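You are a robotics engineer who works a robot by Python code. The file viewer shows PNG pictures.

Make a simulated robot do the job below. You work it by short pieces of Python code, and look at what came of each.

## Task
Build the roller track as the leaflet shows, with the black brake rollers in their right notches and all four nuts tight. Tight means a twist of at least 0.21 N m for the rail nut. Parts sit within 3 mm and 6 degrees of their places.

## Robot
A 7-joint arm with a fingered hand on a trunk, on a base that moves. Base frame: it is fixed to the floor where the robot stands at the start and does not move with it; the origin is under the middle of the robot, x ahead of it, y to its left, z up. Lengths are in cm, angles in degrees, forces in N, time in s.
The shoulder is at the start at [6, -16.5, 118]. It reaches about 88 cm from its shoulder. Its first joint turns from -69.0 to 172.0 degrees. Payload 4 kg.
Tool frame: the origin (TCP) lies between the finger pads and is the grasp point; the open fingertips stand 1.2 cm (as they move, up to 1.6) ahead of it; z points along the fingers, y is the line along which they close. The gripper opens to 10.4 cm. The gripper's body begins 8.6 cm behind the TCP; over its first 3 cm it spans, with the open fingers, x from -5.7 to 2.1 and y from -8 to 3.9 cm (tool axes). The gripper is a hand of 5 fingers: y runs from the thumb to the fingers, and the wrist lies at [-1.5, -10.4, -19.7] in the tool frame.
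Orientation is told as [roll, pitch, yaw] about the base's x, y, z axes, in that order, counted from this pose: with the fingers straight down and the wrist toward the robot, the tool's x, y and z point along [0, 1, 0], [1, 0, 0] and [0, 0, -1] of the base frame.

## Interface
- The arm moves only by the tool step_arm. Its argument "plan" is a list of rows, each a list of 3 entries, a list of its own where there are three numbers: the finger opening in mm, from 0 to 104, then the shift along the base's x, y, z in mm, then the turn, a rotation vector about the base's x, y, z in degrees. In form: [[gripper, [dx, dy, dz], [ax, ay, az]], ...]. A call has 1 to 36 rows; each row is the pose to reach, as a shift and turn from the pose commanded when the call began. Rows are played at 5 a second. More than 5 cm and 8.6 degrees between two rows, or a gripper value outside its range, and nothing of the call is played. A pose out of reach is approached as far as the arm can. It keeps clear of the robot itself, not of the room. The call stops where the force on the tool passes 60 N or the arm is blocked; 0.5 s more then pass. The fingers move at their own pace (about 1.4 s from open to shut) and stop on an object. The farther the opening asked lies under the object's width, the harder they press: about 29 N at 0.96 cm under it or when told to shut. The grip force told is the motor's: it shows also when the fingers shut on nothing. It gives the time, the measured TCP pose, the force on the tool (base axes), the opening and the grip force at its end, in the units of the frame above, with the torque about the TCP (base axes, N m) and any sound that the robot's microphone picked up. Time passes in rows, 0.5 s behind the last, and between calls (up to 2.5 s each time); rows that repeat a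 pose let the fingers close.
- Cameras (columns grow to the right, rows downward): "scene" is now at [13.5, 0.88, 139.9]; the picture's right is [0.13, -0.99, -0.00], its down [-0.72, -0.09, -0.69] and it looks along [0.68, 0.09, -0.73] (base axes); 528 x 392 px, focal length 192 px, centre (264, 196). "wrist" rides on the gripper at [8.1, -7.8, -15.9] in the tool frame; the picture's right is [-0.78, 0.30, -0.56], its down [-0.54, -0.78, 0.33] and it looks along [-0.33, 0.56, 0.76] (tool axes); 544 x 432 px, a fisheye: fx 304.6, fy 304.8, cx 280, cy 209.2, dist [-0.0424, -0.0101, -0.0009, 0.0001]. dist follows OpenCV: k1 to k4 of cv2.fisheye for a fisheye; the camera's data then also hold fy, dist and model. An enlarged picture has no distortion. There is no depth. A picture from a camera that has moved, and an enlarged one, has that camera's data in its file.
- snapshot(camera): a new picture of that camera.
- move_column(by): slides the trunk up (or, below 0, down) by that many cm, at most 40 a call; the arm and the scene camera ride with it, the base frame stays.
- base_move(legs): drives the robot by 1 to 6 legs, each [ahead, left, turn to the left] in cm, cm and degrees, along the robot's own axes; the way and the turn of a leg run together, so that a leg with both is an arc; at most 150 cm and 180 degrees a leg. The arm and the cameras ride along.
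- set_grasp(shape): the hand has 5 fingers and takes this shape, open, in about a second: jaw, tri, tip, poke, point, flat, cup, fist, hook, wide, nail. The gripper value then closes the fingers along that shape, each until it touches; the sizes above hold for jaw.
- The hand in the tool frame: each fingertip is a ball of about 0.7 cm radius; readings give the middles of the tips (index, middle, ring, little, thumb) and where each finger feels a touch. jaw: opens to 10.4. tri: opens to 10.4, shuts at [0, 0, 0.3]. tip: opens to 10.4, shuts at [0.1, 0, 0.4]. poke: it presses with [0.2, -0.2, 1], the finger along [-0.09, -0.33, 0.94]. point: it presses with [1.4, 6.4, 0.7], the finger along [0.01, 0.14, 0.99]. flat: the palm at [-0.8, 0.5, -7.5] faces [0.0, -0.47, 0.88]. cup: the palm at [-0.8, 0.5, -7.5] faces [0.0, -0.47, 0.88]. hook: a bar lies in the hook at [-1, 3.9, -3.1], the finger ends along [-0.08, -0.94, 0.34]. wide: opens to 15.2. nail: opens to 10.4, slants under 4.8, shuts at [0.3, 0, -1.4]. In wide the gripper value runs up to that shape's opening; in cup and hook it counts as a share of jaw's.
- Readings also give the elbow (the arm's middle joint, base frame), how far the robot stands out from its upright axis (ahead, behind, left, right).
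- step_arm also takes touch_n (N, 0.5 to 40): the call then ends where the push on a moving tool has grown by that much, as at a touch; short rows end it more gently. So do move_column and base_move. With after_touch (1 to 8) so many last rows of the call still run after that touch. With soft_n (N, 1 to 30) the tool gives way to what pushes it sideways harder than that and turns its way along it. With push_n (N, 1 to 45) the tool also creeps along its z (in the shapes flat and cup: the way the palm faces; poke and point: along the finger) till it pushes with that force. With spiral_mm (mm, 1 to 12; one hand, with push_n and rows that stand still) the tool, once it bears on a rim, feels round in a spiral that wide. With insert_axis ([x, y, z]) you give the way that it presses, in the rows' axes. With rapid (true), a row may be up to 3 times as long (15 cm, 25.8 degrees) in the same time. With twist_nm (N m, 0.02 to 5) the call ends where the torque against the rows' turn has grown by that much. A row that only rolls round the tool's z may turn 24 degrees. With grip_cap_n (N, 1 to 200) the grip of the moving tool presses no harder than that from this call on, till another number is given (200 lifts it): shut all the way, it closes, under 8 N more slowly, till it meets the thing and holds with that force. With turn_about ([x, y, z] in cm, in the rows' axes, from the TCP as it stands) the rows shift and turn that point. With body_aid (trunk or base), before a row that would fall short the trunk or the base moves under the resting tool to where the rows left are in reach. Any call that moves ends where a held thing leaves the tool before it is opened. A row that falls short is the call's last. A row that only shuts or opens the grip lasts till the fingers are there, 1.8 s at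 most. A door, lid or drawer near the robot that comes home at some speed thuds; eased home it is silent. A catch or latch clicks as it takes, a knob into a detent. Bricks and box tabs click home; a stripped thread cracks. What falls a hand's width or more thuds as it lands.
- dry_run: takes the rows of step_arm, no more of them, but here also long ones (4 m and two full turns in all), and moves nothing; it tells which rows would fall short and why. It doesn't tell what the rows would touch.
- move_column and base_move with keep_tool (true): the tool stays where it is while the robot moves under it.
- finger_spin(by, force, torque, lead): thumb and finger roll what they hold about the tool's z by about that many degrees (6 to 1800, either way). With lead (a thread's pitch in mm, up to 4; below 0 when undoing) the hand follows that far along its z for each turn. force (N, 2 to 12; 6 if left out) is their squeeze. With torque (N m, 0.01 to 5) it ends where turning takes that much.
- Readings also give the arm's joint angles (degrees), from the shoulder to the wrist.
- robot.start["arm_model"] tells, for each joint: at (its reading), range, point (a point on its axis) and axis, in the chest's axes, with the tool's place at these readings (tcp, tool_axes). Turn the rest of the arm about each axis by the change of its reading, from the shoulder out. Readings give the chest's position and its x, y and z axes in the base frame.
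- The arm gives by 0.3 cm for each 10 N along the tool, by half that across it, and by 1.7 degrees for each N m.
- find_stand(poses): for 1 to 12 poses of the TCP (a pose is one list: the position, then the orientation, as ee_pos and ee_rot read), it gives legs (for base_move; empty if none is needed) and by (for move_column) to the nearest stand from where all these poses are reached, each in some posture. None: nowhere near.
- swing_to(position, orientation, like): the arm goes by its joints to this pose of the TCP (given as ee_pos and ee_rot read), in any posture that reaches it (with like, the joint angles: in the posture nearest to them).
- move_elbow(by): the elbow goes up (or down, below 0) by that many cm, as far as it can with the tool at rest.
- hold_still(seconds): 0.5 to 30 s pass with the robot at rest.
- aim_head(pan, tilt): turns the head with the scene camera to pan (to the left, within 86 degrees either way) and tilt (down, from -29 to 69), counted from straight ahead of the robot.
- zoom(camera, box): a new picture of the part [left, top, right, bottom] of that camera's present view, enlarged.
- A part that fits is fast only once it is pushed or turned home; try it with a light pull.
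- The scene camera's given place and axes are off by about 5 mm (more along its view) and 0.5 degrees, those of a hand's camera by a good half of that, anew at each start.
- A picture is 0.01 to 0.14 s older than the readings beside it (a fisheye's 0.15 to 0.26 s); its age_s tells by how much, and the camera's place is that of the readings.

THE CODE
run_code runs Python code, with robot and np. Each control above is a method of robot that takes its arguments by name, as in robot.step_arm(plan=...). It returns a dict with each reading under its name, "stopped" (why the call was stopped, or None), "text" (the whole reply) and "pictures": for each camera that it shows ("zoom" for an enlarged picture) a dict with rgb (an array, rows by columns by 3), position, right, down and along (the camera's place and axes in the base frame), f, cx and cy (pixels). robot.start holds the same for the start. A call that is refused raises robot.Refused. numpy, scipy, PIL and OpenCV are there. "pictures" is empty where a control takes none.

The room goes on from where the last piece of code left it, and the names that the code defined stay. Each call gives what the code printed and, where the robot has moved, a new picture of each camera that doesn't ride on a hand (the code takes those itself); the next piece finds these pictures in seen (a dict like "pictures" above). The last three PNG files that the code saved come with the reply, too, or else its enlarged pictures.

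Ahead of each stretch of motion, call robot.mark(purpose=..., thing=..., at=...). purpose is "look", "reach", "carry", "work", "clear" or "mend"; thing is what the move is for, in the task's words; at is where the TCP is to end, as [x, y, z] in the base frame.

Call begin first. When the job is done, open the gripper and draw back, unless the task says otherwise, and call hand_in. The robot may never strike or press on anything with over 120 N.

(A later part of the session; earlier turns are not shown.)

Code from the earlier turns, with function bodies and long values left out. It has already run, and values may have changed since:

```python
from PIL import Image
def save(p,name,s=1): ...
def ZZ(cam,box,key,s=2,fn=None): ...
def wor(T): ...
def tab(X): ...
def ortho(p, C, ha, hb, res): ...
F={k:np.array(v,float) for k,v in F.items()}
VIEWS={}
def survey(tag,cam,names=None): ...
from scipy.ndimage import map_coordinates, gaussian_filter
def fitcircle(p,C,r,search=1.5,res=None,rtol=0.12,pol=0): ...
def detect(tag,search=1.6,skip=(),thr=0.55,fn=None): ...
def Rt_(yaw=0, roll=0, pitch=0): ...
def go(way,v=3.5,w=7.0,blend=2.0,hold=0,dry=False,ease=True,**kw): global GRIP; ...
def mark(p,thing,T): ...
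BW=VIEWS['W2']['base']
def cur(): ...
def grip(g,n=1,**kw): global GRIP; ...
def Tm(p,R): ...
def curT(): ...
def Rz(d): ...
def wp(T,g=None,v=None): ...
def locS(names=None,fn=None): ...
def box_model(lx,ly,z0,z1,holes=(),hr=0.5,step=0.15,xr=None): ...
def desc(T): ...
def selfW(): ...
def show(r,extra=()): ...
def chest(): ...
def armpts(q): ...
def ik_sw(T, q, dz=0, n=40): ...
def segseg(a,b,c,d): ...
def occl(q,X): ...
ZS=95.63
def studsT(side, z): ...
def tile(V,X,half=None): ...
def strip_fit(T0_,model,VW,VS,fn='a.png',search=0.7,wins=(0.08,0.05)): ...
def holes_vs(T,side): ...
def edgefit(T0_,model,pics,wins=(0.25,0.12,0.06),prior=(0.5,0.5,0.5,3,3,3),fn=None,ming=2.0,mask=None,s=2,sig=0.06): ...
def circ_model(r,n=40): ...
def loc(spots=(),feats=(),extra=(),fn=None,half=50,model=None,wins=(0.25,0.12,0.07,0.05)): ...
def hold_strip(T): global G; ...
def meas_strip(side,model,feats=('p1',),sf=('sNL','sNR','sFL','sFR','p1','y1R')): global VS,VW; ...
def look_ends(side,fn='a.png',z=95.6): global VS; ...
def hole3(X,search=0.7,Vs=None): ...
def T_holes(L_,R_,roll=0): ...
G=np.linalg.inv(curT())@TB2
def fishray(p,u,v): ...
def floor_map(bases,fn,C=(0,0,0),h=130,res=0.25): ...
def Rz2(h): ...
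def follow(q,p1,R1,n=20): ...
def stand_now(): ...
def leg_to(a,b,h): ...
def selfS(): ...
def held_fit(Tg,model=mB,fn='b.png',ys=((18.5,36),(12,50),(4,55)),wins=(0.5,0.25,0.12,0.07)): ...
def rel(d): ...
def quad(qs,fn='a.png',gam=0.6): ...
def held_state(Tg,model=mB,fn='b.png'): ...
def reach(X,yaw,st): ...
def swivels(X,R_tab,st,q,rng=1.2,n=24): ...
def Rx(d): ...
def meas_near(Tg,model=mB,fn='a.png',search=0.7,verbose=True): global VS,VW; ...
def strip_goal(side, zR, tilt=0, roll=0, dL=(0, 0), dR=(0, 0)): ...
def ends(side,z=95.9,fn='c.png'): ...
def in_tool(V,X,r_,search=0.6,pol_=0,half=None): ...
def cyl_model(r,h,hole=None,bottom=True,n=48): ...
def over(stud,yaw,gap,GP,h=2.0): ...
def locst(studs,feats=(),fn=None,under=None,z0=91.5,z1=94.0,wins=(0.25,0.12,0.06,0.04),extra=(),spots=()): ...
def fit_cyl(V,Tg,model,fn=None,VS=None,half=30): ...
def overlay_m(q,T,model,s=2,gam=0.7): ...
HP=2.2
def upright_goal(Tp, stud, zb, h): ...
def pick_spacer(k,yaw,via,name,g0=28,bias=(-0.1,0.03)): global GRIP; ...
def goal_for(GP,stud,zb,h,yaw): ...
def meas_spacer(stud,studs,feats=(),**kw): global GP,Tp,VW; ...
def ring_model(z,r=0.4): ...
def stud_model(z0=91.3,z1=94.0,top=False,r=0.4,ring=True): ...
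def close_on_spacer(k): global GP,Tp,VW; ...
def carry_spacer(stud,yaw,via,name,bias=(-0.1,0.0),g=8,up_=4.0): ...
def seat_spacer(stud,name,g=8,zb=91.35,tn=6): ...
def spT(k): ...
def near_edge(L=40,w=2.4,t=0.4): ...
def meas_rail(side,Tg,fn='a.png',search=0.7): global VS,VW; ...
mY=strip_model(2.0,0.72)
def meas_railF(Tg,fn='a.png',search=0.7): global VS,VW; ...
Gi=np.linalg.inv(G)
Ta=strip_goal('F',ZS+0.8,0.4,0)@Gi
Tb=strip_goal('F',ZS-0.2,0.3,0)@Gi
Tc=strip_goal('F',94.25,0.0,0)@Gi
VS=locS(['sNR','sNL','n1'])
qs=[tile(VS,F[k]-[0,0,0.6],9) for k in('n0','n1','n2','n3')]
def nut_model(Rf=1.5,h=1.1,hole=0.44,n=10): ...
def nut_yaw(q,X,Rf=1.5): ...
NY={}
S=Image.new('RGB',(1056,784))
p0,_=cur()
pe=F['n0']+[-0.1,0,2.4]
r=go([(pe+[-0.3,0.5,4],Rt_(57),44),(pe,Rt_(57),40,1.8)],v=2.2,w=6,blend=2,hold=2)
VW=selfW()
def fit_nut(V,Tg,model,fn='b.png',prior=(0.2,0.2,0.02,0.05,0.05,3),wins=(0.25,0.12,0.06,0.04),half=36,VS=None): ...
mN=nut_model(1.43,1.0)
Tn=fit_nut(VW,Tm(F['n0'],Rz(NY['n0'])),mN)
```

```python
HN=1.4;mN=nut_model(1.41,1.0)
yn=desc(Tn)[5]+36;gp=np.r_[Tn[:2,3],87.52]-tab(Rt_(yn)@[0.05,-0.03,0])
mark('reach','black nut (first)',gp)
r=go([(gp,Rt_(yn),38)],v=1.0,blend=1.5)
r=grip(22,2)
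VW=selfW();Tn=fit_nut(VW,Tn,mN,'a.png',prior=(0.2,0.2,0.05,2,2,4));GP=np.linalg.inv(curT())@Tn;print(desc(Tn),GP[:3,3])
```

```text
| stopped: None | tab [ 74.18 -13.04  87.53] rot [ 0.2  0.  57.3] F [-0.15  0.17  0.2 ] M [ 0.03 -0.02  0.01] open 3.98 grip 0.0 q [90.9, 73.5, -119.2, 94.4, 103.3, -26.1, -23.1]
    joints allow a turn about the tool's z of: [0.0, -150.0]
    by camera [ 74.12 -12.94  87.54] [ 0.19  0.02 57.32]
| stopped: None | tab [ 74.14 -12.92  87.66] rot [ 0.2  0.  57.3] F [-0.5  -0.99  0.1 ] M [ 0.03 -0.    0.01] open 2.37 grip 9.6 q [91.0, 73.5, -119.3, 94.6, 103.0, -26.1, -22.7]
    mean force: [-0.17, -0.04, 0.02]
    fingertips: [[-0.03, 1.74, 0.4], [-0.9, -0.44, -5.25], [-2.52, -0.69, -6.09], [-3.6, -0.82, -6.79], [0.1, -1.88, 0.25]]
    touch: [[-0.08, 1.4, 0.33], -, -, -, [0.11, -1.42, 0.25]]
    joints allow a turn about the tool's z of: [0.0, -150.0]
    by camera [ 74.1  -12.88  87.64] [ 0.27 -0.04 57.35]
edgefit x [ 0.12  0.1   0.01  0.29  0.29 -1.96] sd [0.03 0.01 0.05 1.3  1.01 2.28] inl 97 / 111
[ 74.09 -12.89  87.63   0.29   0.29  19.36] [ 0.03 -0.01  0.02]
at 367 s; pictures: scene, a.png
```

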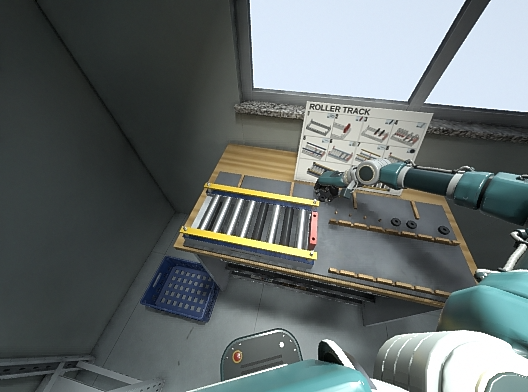

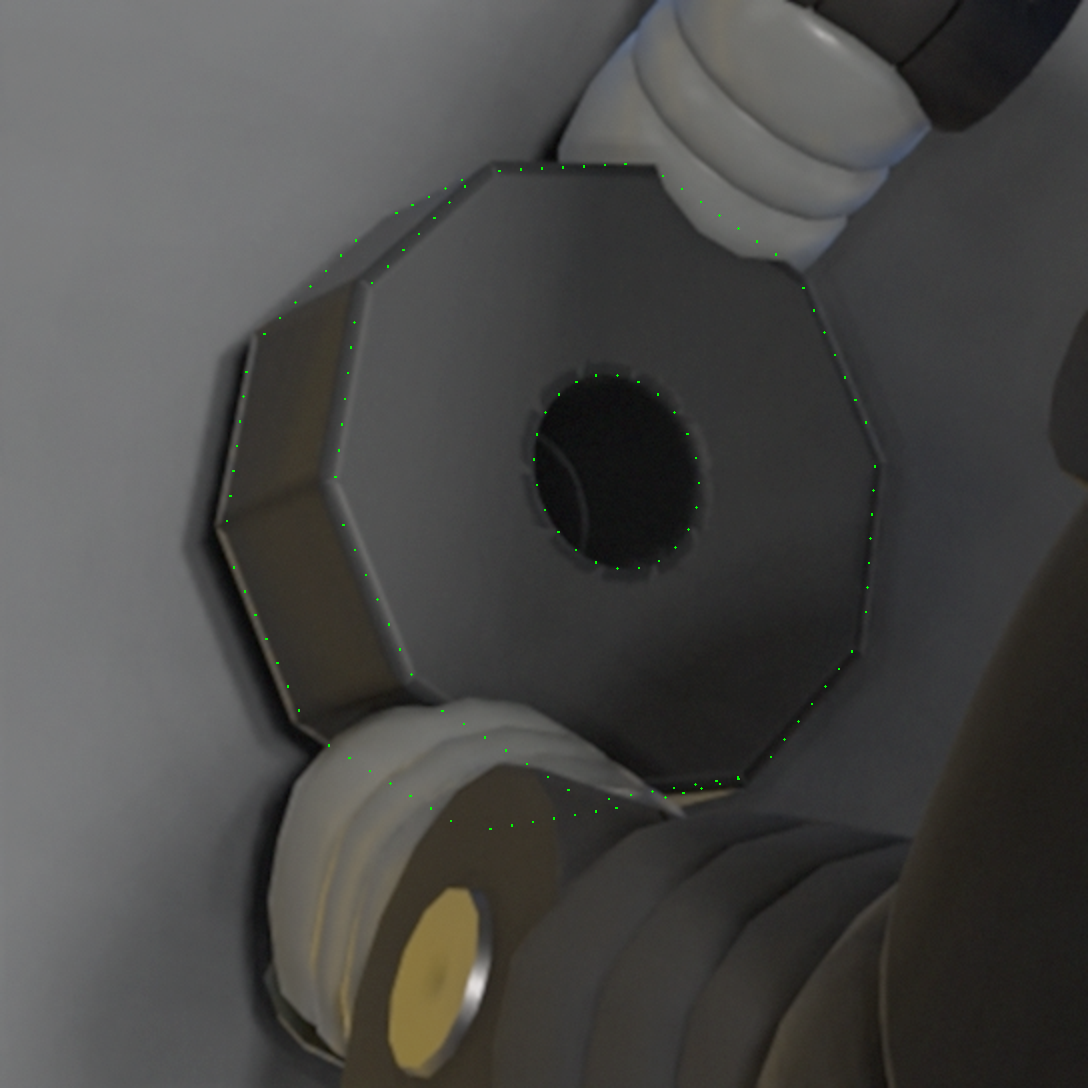

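```python
def carry_nut(stud,yaw,via,name,bias=(-0.1,0.0),g=22,up_=4.0):
    p0,_=cur();R=Rt_(yaw);pe=np.r_[F[stud][:2]+bias,ZS+0.55]-tab(R@(GP@[0,0,-HN,1])[:3])
    mark('carry',name,pe);d=(via[-1][0] if via else p0)-pe;d=np.r_[d[:2]/np.linalg.norm(d[:2]),0]
    return go([(p0+[0,0,up_],None,g,2.0)]+via+[(pe+2.5*d+[0,0,1.2],R,g),(pe,R,g,1.5)],v=3.4,blend=2,hold=2)
r=carry_nut('sFR',60,[(np.array([72.5,-12,97.0]),None,22)],'black nut to the far-right stud')
VW=selfW();VS=locS(['sNR','sNL','sFL','n1']);save(BW,'w.png',2)
X=(curT()@GP)[:3,3];quad([tile(VW,X-[0,0,1.5],45),tile(VS,X-[0,0,1.5],12)],'a.png')
```

```text
| stopped: None | tab [65.75 -9.31 97.49] rot [-0.2  0.  59.9] F [0.45 0.04 0.1 ] M [-0.02 -0.    0.01] open 2.47 grip 7.8 q [100.4, 83.3, -112.5, 118.6, 84.4, -41.8, 0.4]
    mean force: [-0.03, 0.1, -0.27]
    touch: [[0.03, 1.29, 0.37], -, -, -, [0.12, -1.5, 0.28]]
    joints allow a turn about the tool's z of: [150.0, -180.0]
    by camera [65.78 -9.22 97.63] [-0.3  -0.15 59.81]
scene fix [ 0.02 -0.    0.03  0.    0.02  0.01] {'sNR': 0.01, 'sNL': 0.01, 'n1': 0.0}
at 369 s; pictures: scene, w.png, a.png
```

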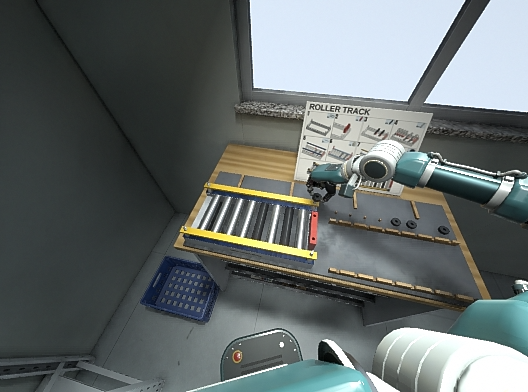

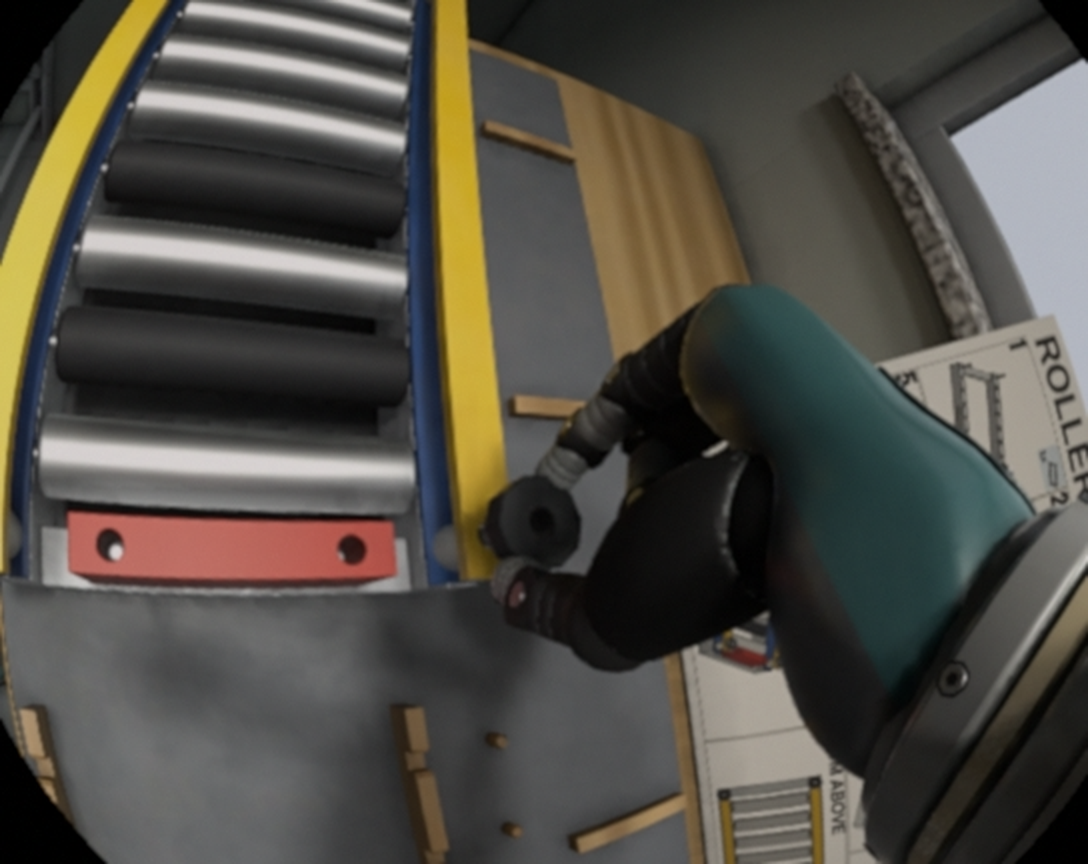

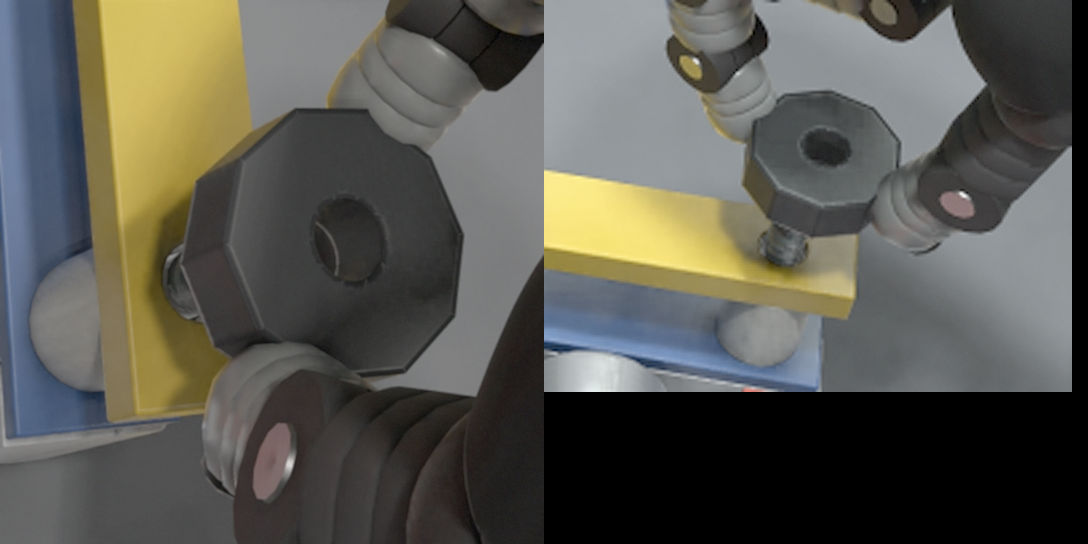

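```python
ZR=94.17
TRN=edgefit(studsT('N',ZR),mY,[tile(VS,[47.6,b,94],26) for b in(24,9,-6)],wins=(0.15,0.08,0.05),prior=(0.1,0.1,0.08,0.1,1,0.2));print(desc(TRN))
TRF=edgefit(studsT('F',ZR),mY,[tile(VS,[65.6,b,94],22) for b in(24,9,-4)],wins=(0.15,0.08,0.05),prior=(0.1,0.1,0.08,0.1,1,0.2),fn='c.png',s=1);print(desc(TRF))
def rail_top(step=0.15,t=0.72):
    return box_model(2.0,40,-t,0,[(0,-18.5),(0,18.5)],0.5,step)
mRl=rail_top()
def loc_nut(stud,fn='a.png',others=()):
    T_=TRF if stud[1]=='F' else TRN;sg=1 if stud[2]=='R' else -1;X=F[stud].copy();X[2]=ZR
    spots=[(X-[0,0,0.5],36),(X+[0,sg*7,0],45)]+list(others)
    return locst([],[],fn=fn,wins=(0.25,0.12,0.06,0.04),extra=[(mRl,T_),(mRl,TRN if stud[1]=='F' else TRF),(cyl_model(0.9,HP,None,True),spT(stud))],spots=spots)
def meas_nut(stud,useS=True,**kw):
    global VW,GP,Tn
    VW=loc_nut(stud,**kw)
    Tn=fit_nut(VW,curT()@GP,mN,'b.png',prior=(0.15,0.15,0.1,4,4,4),VS=VS if useS else None);GP=np.linalg.inv(curT())@Tn
    print(desc(Tn),'top in tool',GP[:3,3],'bottom vs stud',(Tn@[0,0,-HN,1])[:3]-F[stud])
meas_nut('sFR',others=[([47.8,-6,94],45)])
```

```text
edgefit x [-0.01 -0.04  0.01 -0.02  1.08  0.24] sd [0.01 0.01 0.03 0.09 0.41 0.04] inl 538 / 550
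[47.59  9.14 94.18 -0.02  1.08  0.8 ]
edgefit x [-0.    0.   -0.   -0.01  0.32  0.01] sd [0.03 0.02 0.04 0.09 0.31 0.07] inl 547 / 569
[65.59  9.36 94.17 -0.01  0.32  0.58]
edgefit x [-0.06 -0.06 -0.01 -0.01  0.03 -0.  ] sd [0.03 0.02 0.06 0.11 0.12 0.08] inl 286 / 296
hand shift [0.06 0.06 0.01] rot [-0.05  0.04  0.05] tcp [65.82 -9.2  97.56]
edgefit x [-0.1  -0.06  0.09 -0.3  -0.45 -2.31] sd [0.03 0.01 0.04 0.93 0.69 1.5 ] inl 209 / 236
[65.72 -9.29 97.64 -0.34 -0.53 19.59] top in tool [ 0.04 -0.13 -0.07] bottom vs stud [-0.05 -0.16  0.61]
at 369 s; pictures: c.png, a.png, b.png
```

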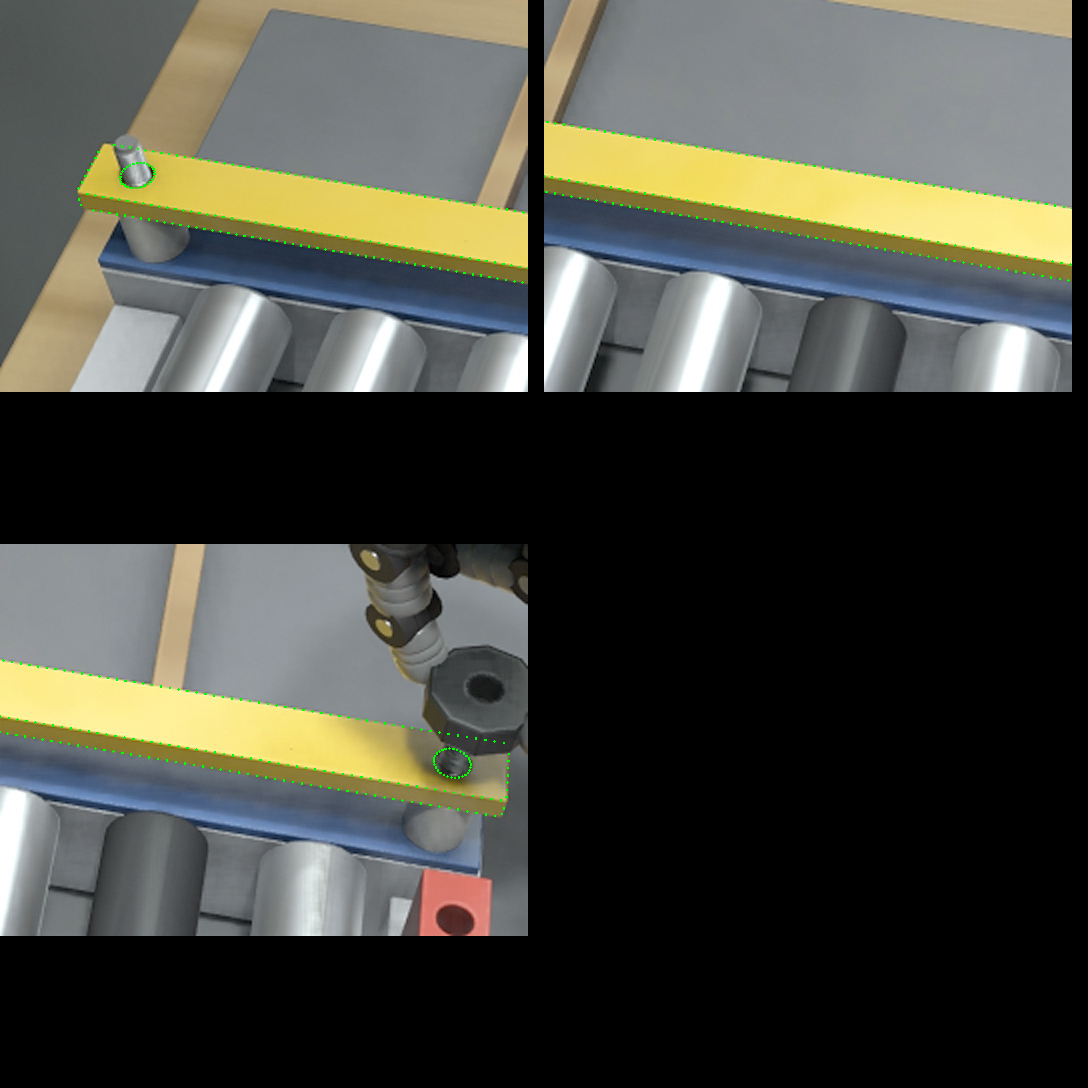

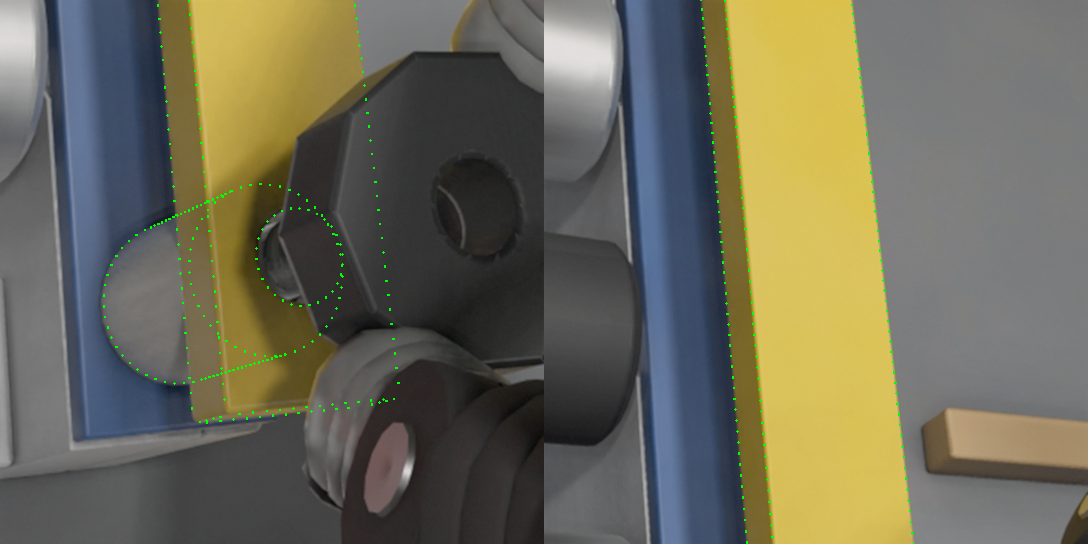

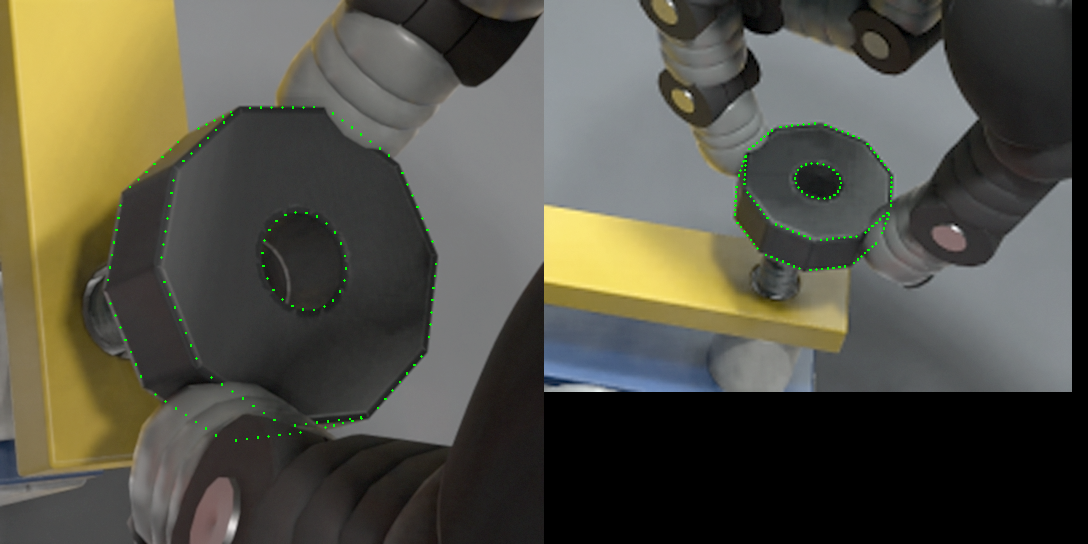

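```python
def nut_goal(stud,zb):
    b=(Tn@[0,0,-HN,1])[:3];p,R=cur();return p+np.r_[F[stud][:2],zb]-b
pa=nut_goal('sFR',ZS+0.25);pb=nut_goal('sFR',ZS-1.0)
mark('work','black nut onto the far-right stud',pb)
r=go([(pa,None,22,0.15),(pb,None,22,0.12)],blend=1.0,touch_n=3.5)
meas_nut('sFR')
```

```text
| stopped: None | tab [65.87 -9.06 95.97] rot [-0.2 -0.1 59.9] F [-0.43  0.28  2.  ] M [-0.    0.05  0.  ] open 2.48 grip 9.2 q [98.3, 82.4, -113.2, 117.9, 82.5, -39.2, 1.2]
    touch: [[-0.07, 1.36, 0.42], -, -, -, [0.11, -1.52, 0.31]]
    joints allow a turn about the tool's z of: [150.0, -180.0]
    by camera [65.91 -9.08 96.03] [-0.33 -0.08 59.85]
edgefit x [ 0.03 -0.09  0.01 -0.    0.02 -0.02] sd [0.03 0.01 0.06 0.11 0.12 0.08] inl 272 / 284
hand shift [-0.03  0.09 -0.01] rot [0.03 0.05 0.04] tcp [65.86 -8.98 95.99]
edgefit x [-0.04 -0.04  0.1   0.69  1.03 -1.05] sd [0.03 0.01 0.04 0.91 0.67 1.51] inl 206 / 245
[65.73 -9.12 96.16  0.34  0.48 18.57] top in tool [ 0.04 -0.19 -0.17] bottom vs stud [-0.06  0.02 -0.87]
at 373 s; pictures: scene, a.png, b.png
```

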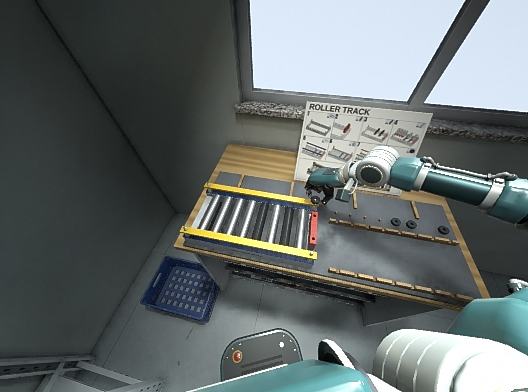

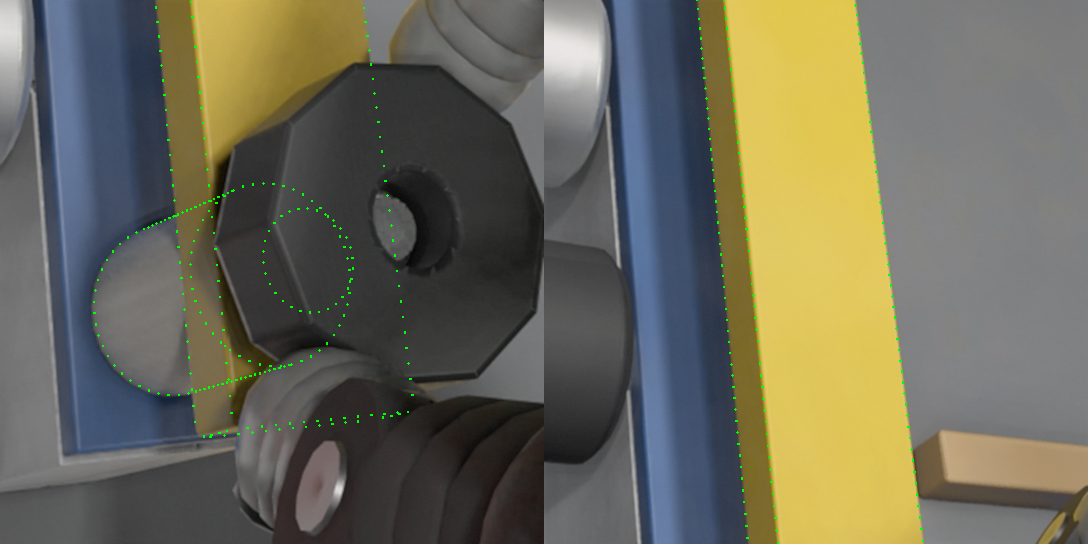

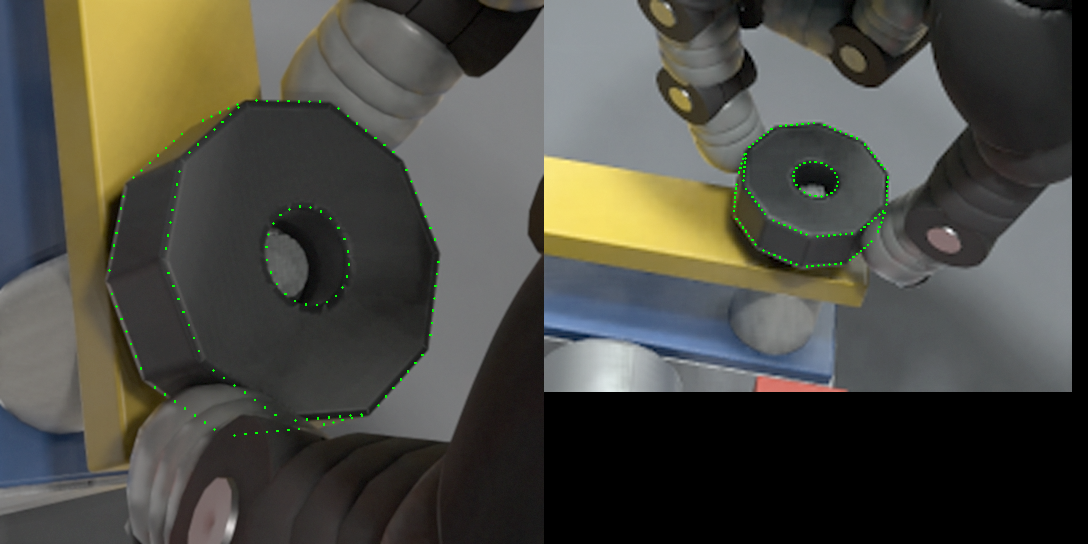

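```python
mark('work','screw the black nut down on the far-right stud',cur()[0]-[0,0,0.6])
r=robot.finger_spin(by=720,force=6,torque=0.28,lead=1.25);print(r['text']);show(r);GRIP=r['opening']*10
def nut_now(stud,z,useS=True,fn='b.png'):
    global VW,Tn
    VW=loc_nut(stud,fn=None);X=np.r_[F[stud][:2],z];q=tile(VW,X-[0,0,0.5],36);y,_=nut_yaw(q,X)
    Tn=fit_nut(VW,Tm(X,Rz(y)),mN,fn,prior=(0.03,0.03,0.3,1,1,4),VS=VS if useS else None);print('nut',desc(Tn),'in tool',(np.linalg.inv(curT())@Tn)[:3,3],'gap to rail',round(Tn[2,3]-HN-ZR,3));return Tn
VS=locS(['sNR','sNL','n1','n2']);nut_now('sFR',95.9)
```

```text
clock: 410.9
ee_pos: [64.58, 15.87, 95.73]
ee_rot: [-0.2, -0.1, 81.6]
wrist_force: [0.5, -0.4, 0.6]
moment: [0.03, 0.05, 0.02]
opening: 3.18
finger_force: 0.1
shape: tip
fingertips: [[0.53, 2.15, 0.45], [-0.95, -0.29, -4.37], [-2.5, -0.62, -5.26], [-3.59, -0.76, -6.15], [-0.62, -2.37, 0.32]]
joint angles: [98.0, 82.3, -113.4, 117.9, 82.1, -38.8, 1.4]
elbow: [57.52, -25.01, 123.78]
trunk travel left (down, up): [-73.0, 18.0]
robot x, y, heading: [12.96, 1.01, 46.2]
stands out: [51.9, 24.0, 24.0, 57.3]
chest position: [13.64, 0.51, 123.65]
chest axes: [[0.6917, 0.7221, -0.0016], [-0.7221, 0.6917, 0.0037], [0.0037, -0.0014, 1.0]]
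head pan, tilt: [-12.0, 51.9]
fingers rolled: 722.0
strokes: 19
| stopped: None | tab [65.87 -9.13 95.73] rot [-0.2 -0.1 59.9] F [ 0.32 -0.56  0.6 ] M [0.05 0.04 0.02] open 3.18 grip 0.1 q [98.0, 82.3, -113.4, 117.9, 82.1, -38.8, 1.4]
    fingers rolled: 722.0
    strokes: 19
    by camera [65.83 -8.98 95.61] [-0.22 -0.06 59.83]
scene fix [ 0.03 -0.01  0.01  0.01  0.01  0.01] {'sNR': 0.01, 'sNL': 0.0, 'n1': 0.0, 'n2': 0.0}
edgefit x [-0.   -0.05  0.   -0.    0.02 -0.01] sd [0.03 0.01 0.05 0.11 0.12 0.08] inl 271 / 282
hand shift [ 0.    0.05 -0.  ] rot [ 0.03 -0.01  0.05] tcp [65.85 -9.01 95.67]
edgefit x [-0.02  0.02 -0.12  0.02  0.53  7.5 ] sd [0.02 0.01 0.03 0.68 0.54 1.51] inl 221 / 253
nut [65.76 -9.12 95.78  0.05  0.53 19.5 ] in tool [ 0.02 -0.15 -0.11] gap to rail 0.211
at 411 s; pictures: scene, b.png
```

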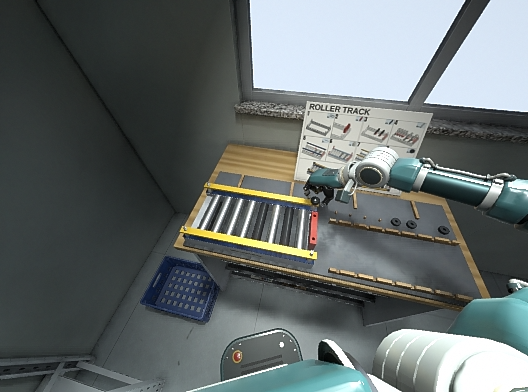

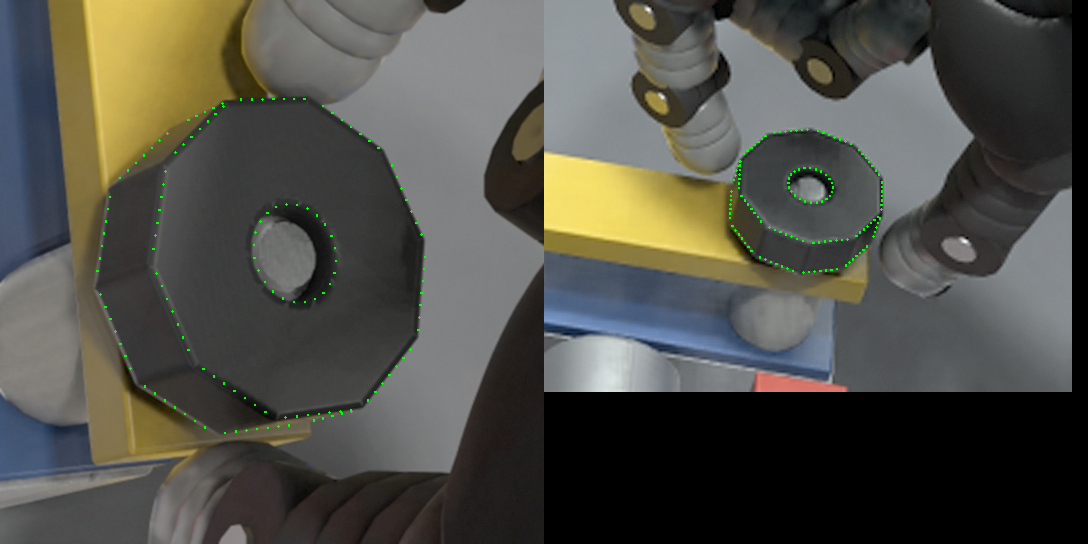

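```python
mark('work','tighten the black nut on the far-right stud',cur()[0]-[0,0,0.2])
r=robot.finger_spin(by=600,force=6,torque=0.28,lead=2.0);print(r['text']);show(r);GRIP=r['opening']*10
VS=locS(['sNR','sNL','n1','n2']);nut_now('sFR',95.6);
```

```text
clock: 466.9
ee_pos: [63.87, 12.79, 95.31]
ee_rot: [-1.8, -0.9, -74.1]
wrist_force: [0.3, -0.4, -0.1]
moment: [0.02, -0.01, 0.05]
opening: 0.0
finger_force: 9.4
shape: tip
fingertips: [[0.21, 0.22, 0.4], [-0.91, -0.46, -4.79], [-2.53, -0.69, -5.57], [-3.57, -0.87, -6.26], [-0.11, -0.88, 0.28]]
joint angles: [87.3, 52.4, -101.2, 105.9, 82.3, -115.4, 173.7]
elbow: [63.15, -8.34, 122.06]
trunk travel left (down, up): [-73.1, 17.9]
robot x, y, heading: [12.97, 1.01, 46.2]
stands out: [54.4, 24.0, 24.0, 49.8]
chest position: [13.67, 0.64, 123.6]
chest axes: [[0.6918, 0.7221, -0.0023], [-0.7221, 0.6918, 0.003], [0.0038, -0.0004, 1.0]]
head pan, tilt: [-12.0, 51.9]
fingers rolled: 501.0
strokes: 13
stopped: the grip shut on nothing
| stopped: the grip shut on nothing | tab [ 64.07 -11.73  95.31] rot [ -1.8  -0.9 -95.8] F [ 0.13 -0.48 -0.1 ] M [ 0.01 -0.02  0.05] open 0.0 grip 9.4 q [87.3, 52.4, -101.2, 105.9, 82.3, -115.4, 173.7]
    fingers rolled: 501.0
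    strokes: 13
    stopped: the grip shut on nothing
    by camera [ 63.95 -11.64  95.46] [ -1.67  -0.79 -95.86]
scene fix [-0.    0.02 -0.01  0.    0.    0.01] {'sNR': 0.0, 'n1': 0.01, 'n2': 0.01}
edgefit x [-0.09  0.06 -0.03  0.01 -0.01  0.05] sd [0.02 0.02 0.06 0.11 0.12 0.08] inl 215 / 228
hand shift [ 0.09 -0.06  0.03] rot [-0.08  0.05 -0.03] tcp [ 64.1  -11.75  95.41]
edgefit x [-0.01  0.02  0.03  0.08  0.43 -0.11] sd [0.01 0.01 0.01 0.72 0.62 1.44] inl 186 / 208
nut [65.77 -9.12 95.63  0.08  0.43  2.89] in tool [ 1.38 -2.78 -0.3 ] gap to rail 0.056
at 467 s; pictures: scene, b.png
```

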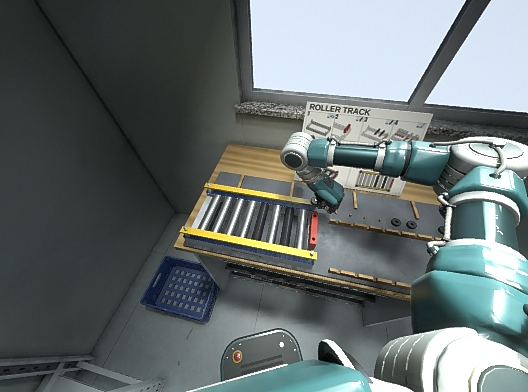

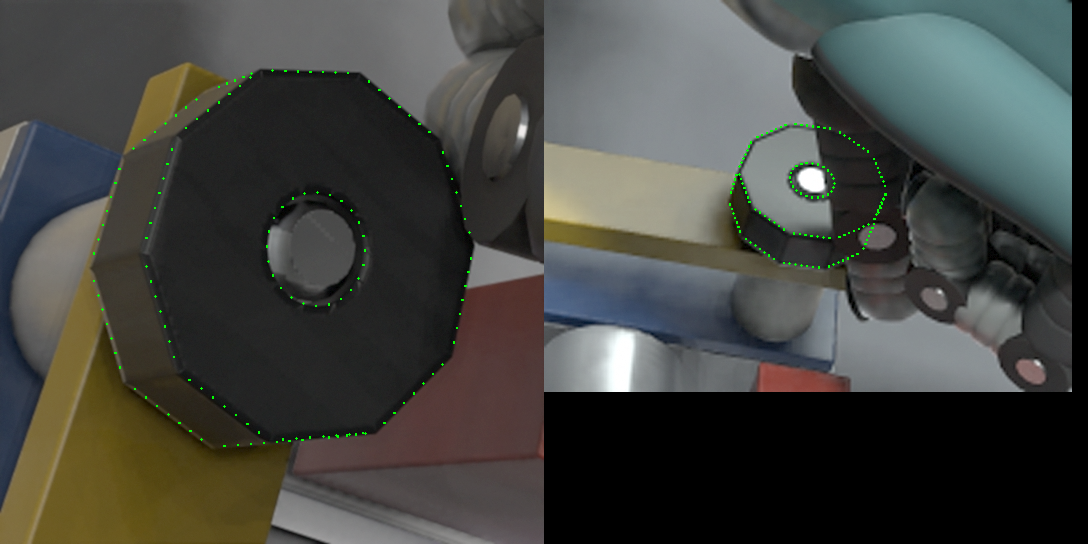

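```python
save(BW,'w.png',2)
quad([tile(VS,[63,-8,93],24),tile(VS,[50,-6,93],24),tile(VS,[56,9,92],50),tile(VW,[58,-9,93],70)],'a.png')
survey('chk','scene',['sNR','sNL','sFL','n1','n2']);mk=detect('chk',0.8)
for k in mk:print(k,mk[k][:2]-F[k][:2],mk[k][2:])
VIEWS.pop('chk');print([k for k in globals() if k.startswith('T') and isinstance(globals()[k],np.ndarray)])
```

```text
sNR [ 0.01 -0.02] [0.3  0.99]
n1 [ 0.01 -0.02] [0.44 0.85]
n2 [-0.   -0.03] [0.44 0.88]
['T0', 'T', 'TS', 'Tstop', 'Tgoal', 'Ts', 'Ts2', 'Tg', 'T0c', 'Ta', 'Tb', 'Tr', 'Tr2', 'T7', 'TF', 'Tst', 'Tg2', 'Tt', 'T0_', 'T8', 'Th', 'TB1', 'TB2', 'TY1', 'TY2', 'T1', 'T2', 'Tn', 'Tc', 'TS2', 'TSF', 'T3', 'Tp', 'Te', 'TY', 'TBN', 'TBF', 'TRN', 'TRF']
at 467 s; pictures: w.png, a.png
```

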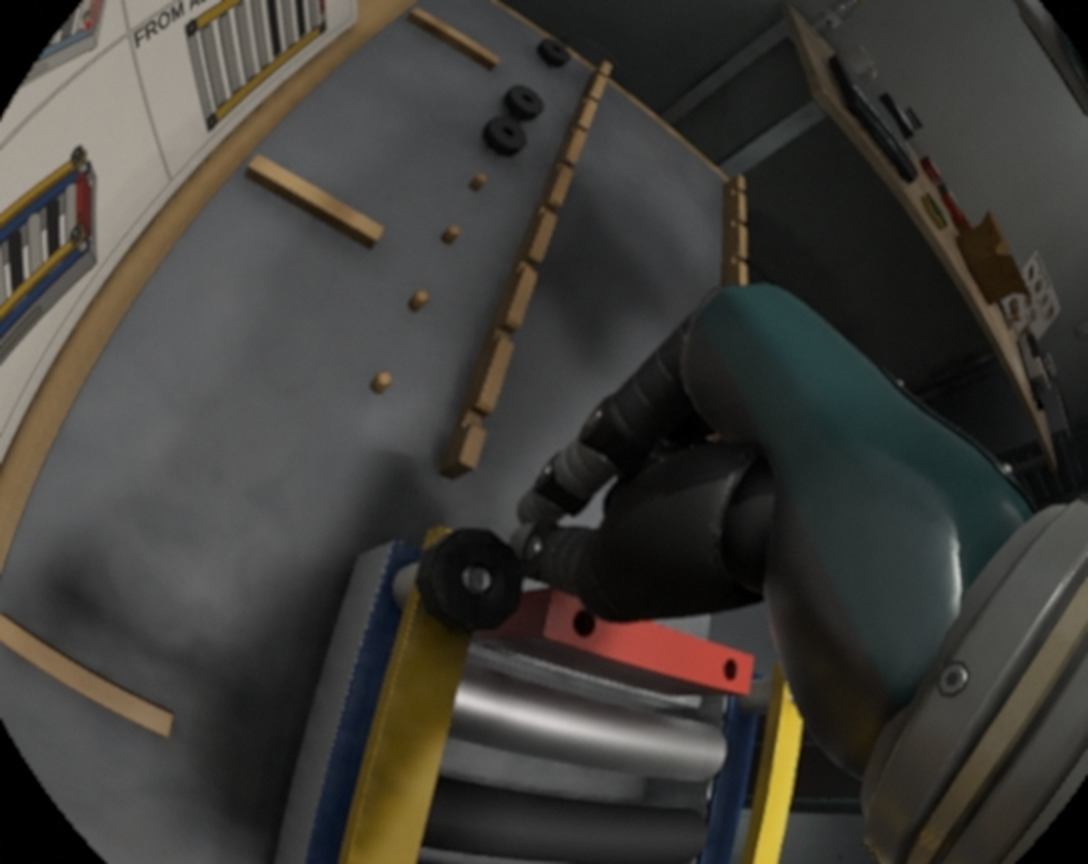

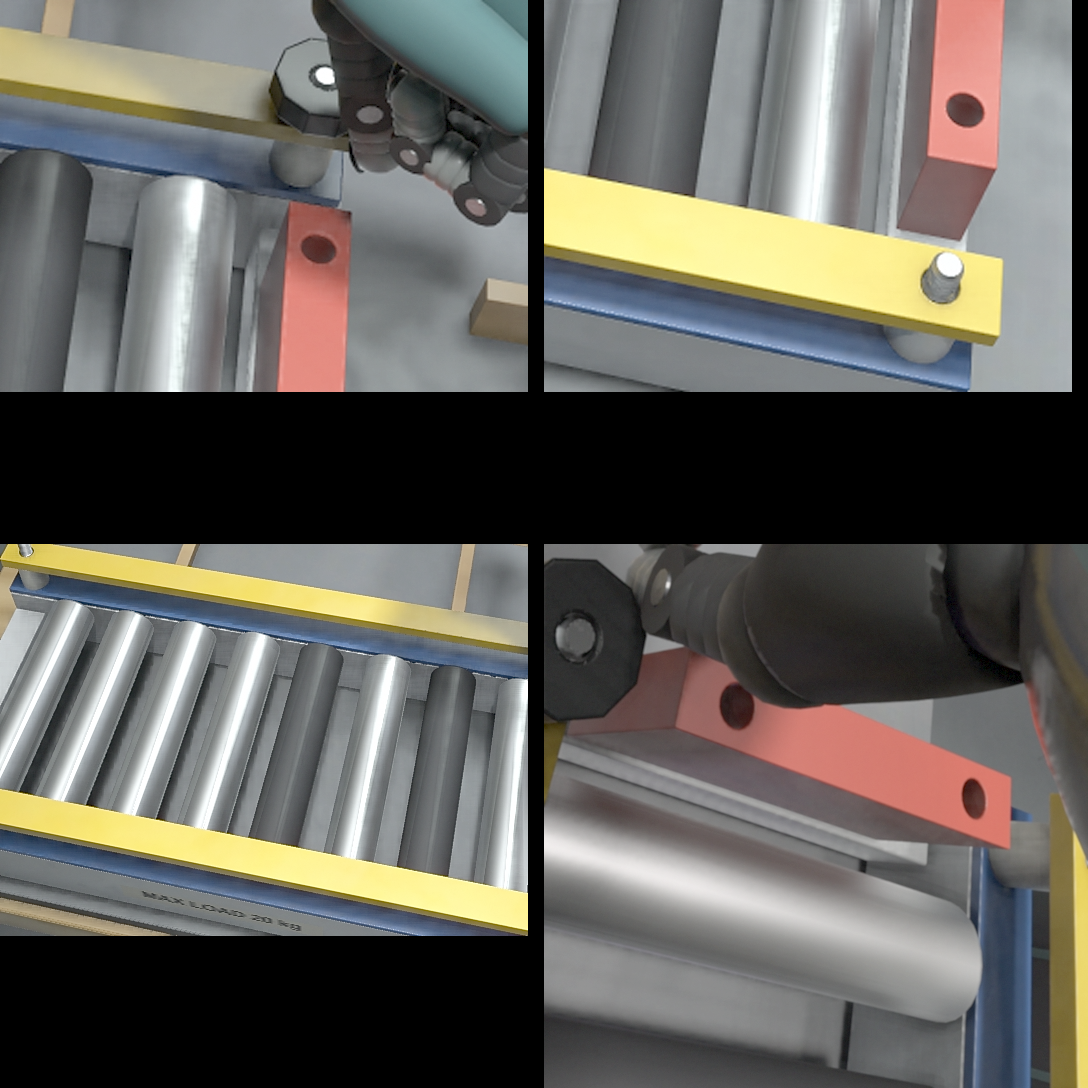

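```python
p0,Rc=cur();Xn=np.r_[F['sFR'][:2],95.63];yn=38.9
def nut_tcp(Xn,yaw,dz=-0.14):return Xn+[0,0,dz]-tab(Rt_(yaw)@[0.04,-0.08,0])
pe=nut_tcp(Xn,yn);mark('mend','black nut on the far-right stud: pinch it again',pe)
GRIP=0
way=[(p0+[0,0,2.6],None,10,1.5),(pe+[0,0,2.8],Rt_(-30),38),(pe+[0,0,2.2],Rt_(yn),38)]
r=go(way,w=8,blend=1.5,hold=2)
VW=loc_nut('sFR',fn=None);print(cur()[0],pe)
r=go([(pe,Rt_(yn),38)],v=0.8,blend=1.5,hold=1);print(r['fingertips'])
VS=locS(['sNR','sNL','n1','n2']);nut_now('sFR',95.63);
```

```text
| stopped: None | tab [65.84 -8.98 97.61] rot [ 0.1 -0.1 38.9] F [ 0.22 -0.52 -1.4 ] M [ 0.01  0.03 -0.01] open 3.62 grip 0.1 q [107.0, 82.2, -120.4, 125.1, 60.5, -46.6, 40.1]
    mean force: [0.07, 0.38, 0.21]
    joints allow a turn about the tool's z of: [130.0, -200.0]
    by camera [65.74 -9.01 97.71] [ 0.13 -0.09 38.82]
edgefit x [ 0.04 -0.02  0.03 -0.04  0.01  0.07] sd [0.03 0.02 0.06 0.11 0.12 0.08] inl 267 / 283
hand shift [-0.04  0.02 -0.03] rot [ 0.04 -0.02 -0.03] tcp [65.75 -8.98 97.62]
[65.75 -8.98 97.62] [65.87 -9.12 95.49]
| stopped: None | tab [65.91 -9.13 95.48] rot [ 0.1  0.  38.8] F [ 0.02 -0.76 -0.6 ] M [-0.01 -0.03 -0.03] open 3.62 grip 0.1 q [103.9, 81.4, -121.4, 124.0, 56.6, -43.6, 42.4]
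    joints allow a turn about the tool's z of: [130.0, -200.0]
    by camera [65.82 -9.05 95.43] [ 0.11 -0.08 38.85]
[[0.04, 2.57, 0.45], [-0.87, -0.37, -4.73], [-2.53, -0.69, -5.57], [-3.72, -0.82, -6.14], [-0.05, -2.68, 0.25]]
scene fix [ 0.    0.   -0.01  0.    0.    0.  ] {'sNR': 0.0, 'n1': 0.0, 'n2': 0.0}
edgefit x [-0.04 -0.03 -0.06 -0.05  0.02  0.06] sd [0.03 0.01 0.05 0.11 0.12 0.08] inl 263 / 270
hand shift [0.04 0.03 0.06] rot [ 0.02  0.02 -0.08] tcp [65.91 -9.06 95.51]
edgefit x [-0.    0.03 -0.04  0.33  0.6   1.13] sd [0.03 0.01 0.04 0.69 0.61 1.36] inl 194 / 228
nut [65.77 -9.11 95.59  0.34  0.6   3.13] in tool [ 0.04 -0.14 -0.08] gap to rail 0.023
at 473 s; pictures: scene, b.png
```

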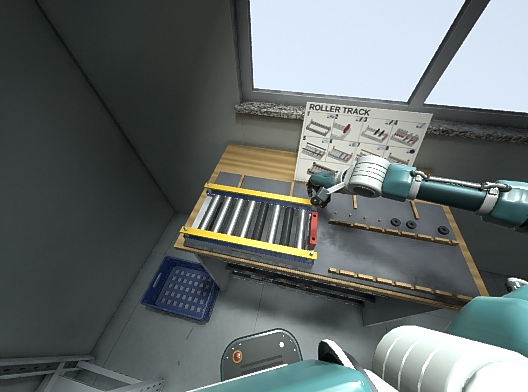

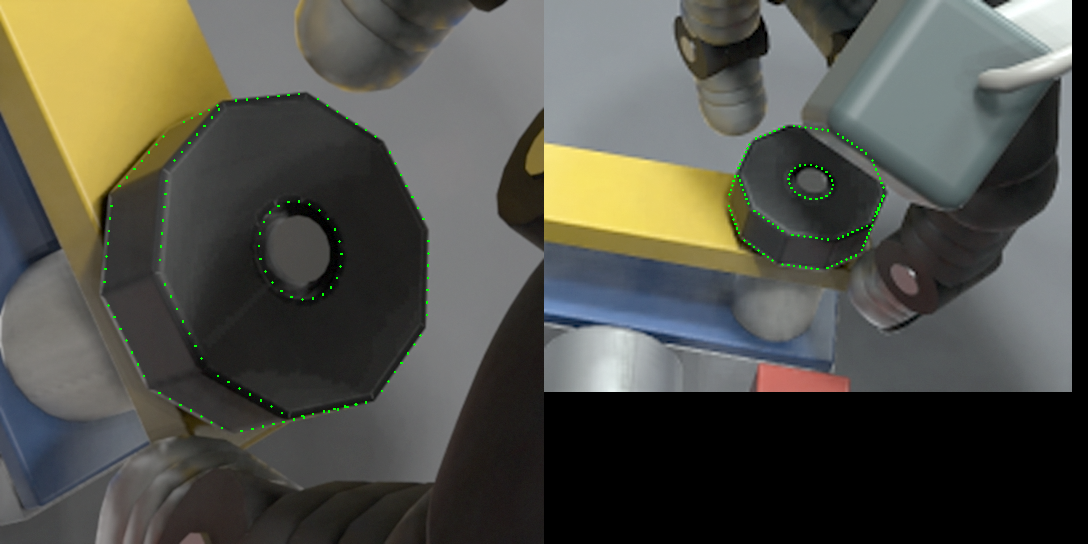

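```python
print(robot.snapshot(camera='wrist').keys())
mark('work','tighten the black nut on the far-right stud',cur()[0])
r=grip(15,2)
def twist(stud,deg,step=2.0,tq=0.28,g=None):
    g=GRIP if g is None else g;p,_=cur();ab=wor(np.r_[F[stud][:2]-p[:2],0]);n=int(round(abs(deg)/step))
    rows=[[g,[0,0,0],[0,0,-deg*(i+1)/n]] for i in range(n)]
    r=robot.step_arm(plan=rows,twist_nm=tq,turn_about=[round(float(x),2) for x in ab]);return show(r,('fingertips',))
VW=loc_nut('sFR',fn=None)
r=twist('sFR',16)
nut_now('sFR',95.6,useS=False);
```

```text
dict_keys(['stopped', 'text', 'taken', 'pictures'])
| stopped: None | tab [65.87 -9.23 95.3 ] rot [ 0.   0.  38.6] F [-0.8  -1.73  0.  ] M [-0.04 -0.   -0.16] open 2.29 grip 25.4 q [103.9, 81.5, -121.4, 124.0, 56.4, -43.8, 42.7]
    mean force: [-0.46, -1.18, -0.06]
    fingertips: [[0.12, 1.8, 0.3], [-0.84, -0.32, -5.57], [-2.53, -0.68, -6.21], [-3.55, -0.64, -6.88], [0.18, -1.92, 0.27]]
    touch: [[0.2, 1.41, 0.29], -, -, -, [0.04, -1.43, 0.26]]
    joints allow a turn about the tool's z of: [130.0, -200.0]
    by camera [65.82 -9.34 95.48] [ 0.14 -0.07 38.56]
edgefit x [-0.05 -0.09 -0.02 -0.02  0.01  0.02] sd [0.03 0.01 0.05 0.11 0.11 0.08] inl 259 / 271
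hand shift [0.04 0.09 0.02] rot [-0.05 -0.05 -0.  ] tcp [65.89 -9.2  95.41]
| stopped: None | tab [65.89 -9.2  95.33] rot [ 0.1  0.2 23. ] F [-1.93  0.55  0.5 ] M [ 0.02 -0.02  0.08] open 2.33 grip 25.5 q [101.1, 78.9, -119.2, 127.3, 45.4, -54.3, 66.5]
    fingertips: [[0.28, 1.73, 0.29], [-0.76, -0.24, -5.83], [-2.47, -0.39, -6.47], [-3.75, -0.52, -6.98], [-0.37, -1.87, 0.16]]
    touch: [[0.31, 1.27, 0.29], -, -, -, [-0.36, -1.38, 0.15]]
    joints allow a turn about the tool's z of: [110.0, -220.0]
    by camera [65.76 -9.2  95.4 ] [ 0.22  0.24 23.02]
edgefit x [-0.   -0.09  0.01  0.1   0.01 -0.2 ] sd [0.04 0.02 0.06 0.11 0.12 0.1 ] inl 218 / 254
hand shift [ 0.    0.09 -0.01] rot [-0.11 -0.1   0.19] tcp [65.82 -9.11 95.35]
edgefit x [ 0.    0.01 -0.14 -0.01  0.07  1.54] sd [0.02 0.02 0.05 0.84 0.86 2.36] inl 73 / 85
nut [65.78 -9.13 95.46 -0.01  0.07 28.54] in tool [-0.   -0.05 -0.11] gap to rail -0.11
at 476 s; pictures: scene, b.png
```

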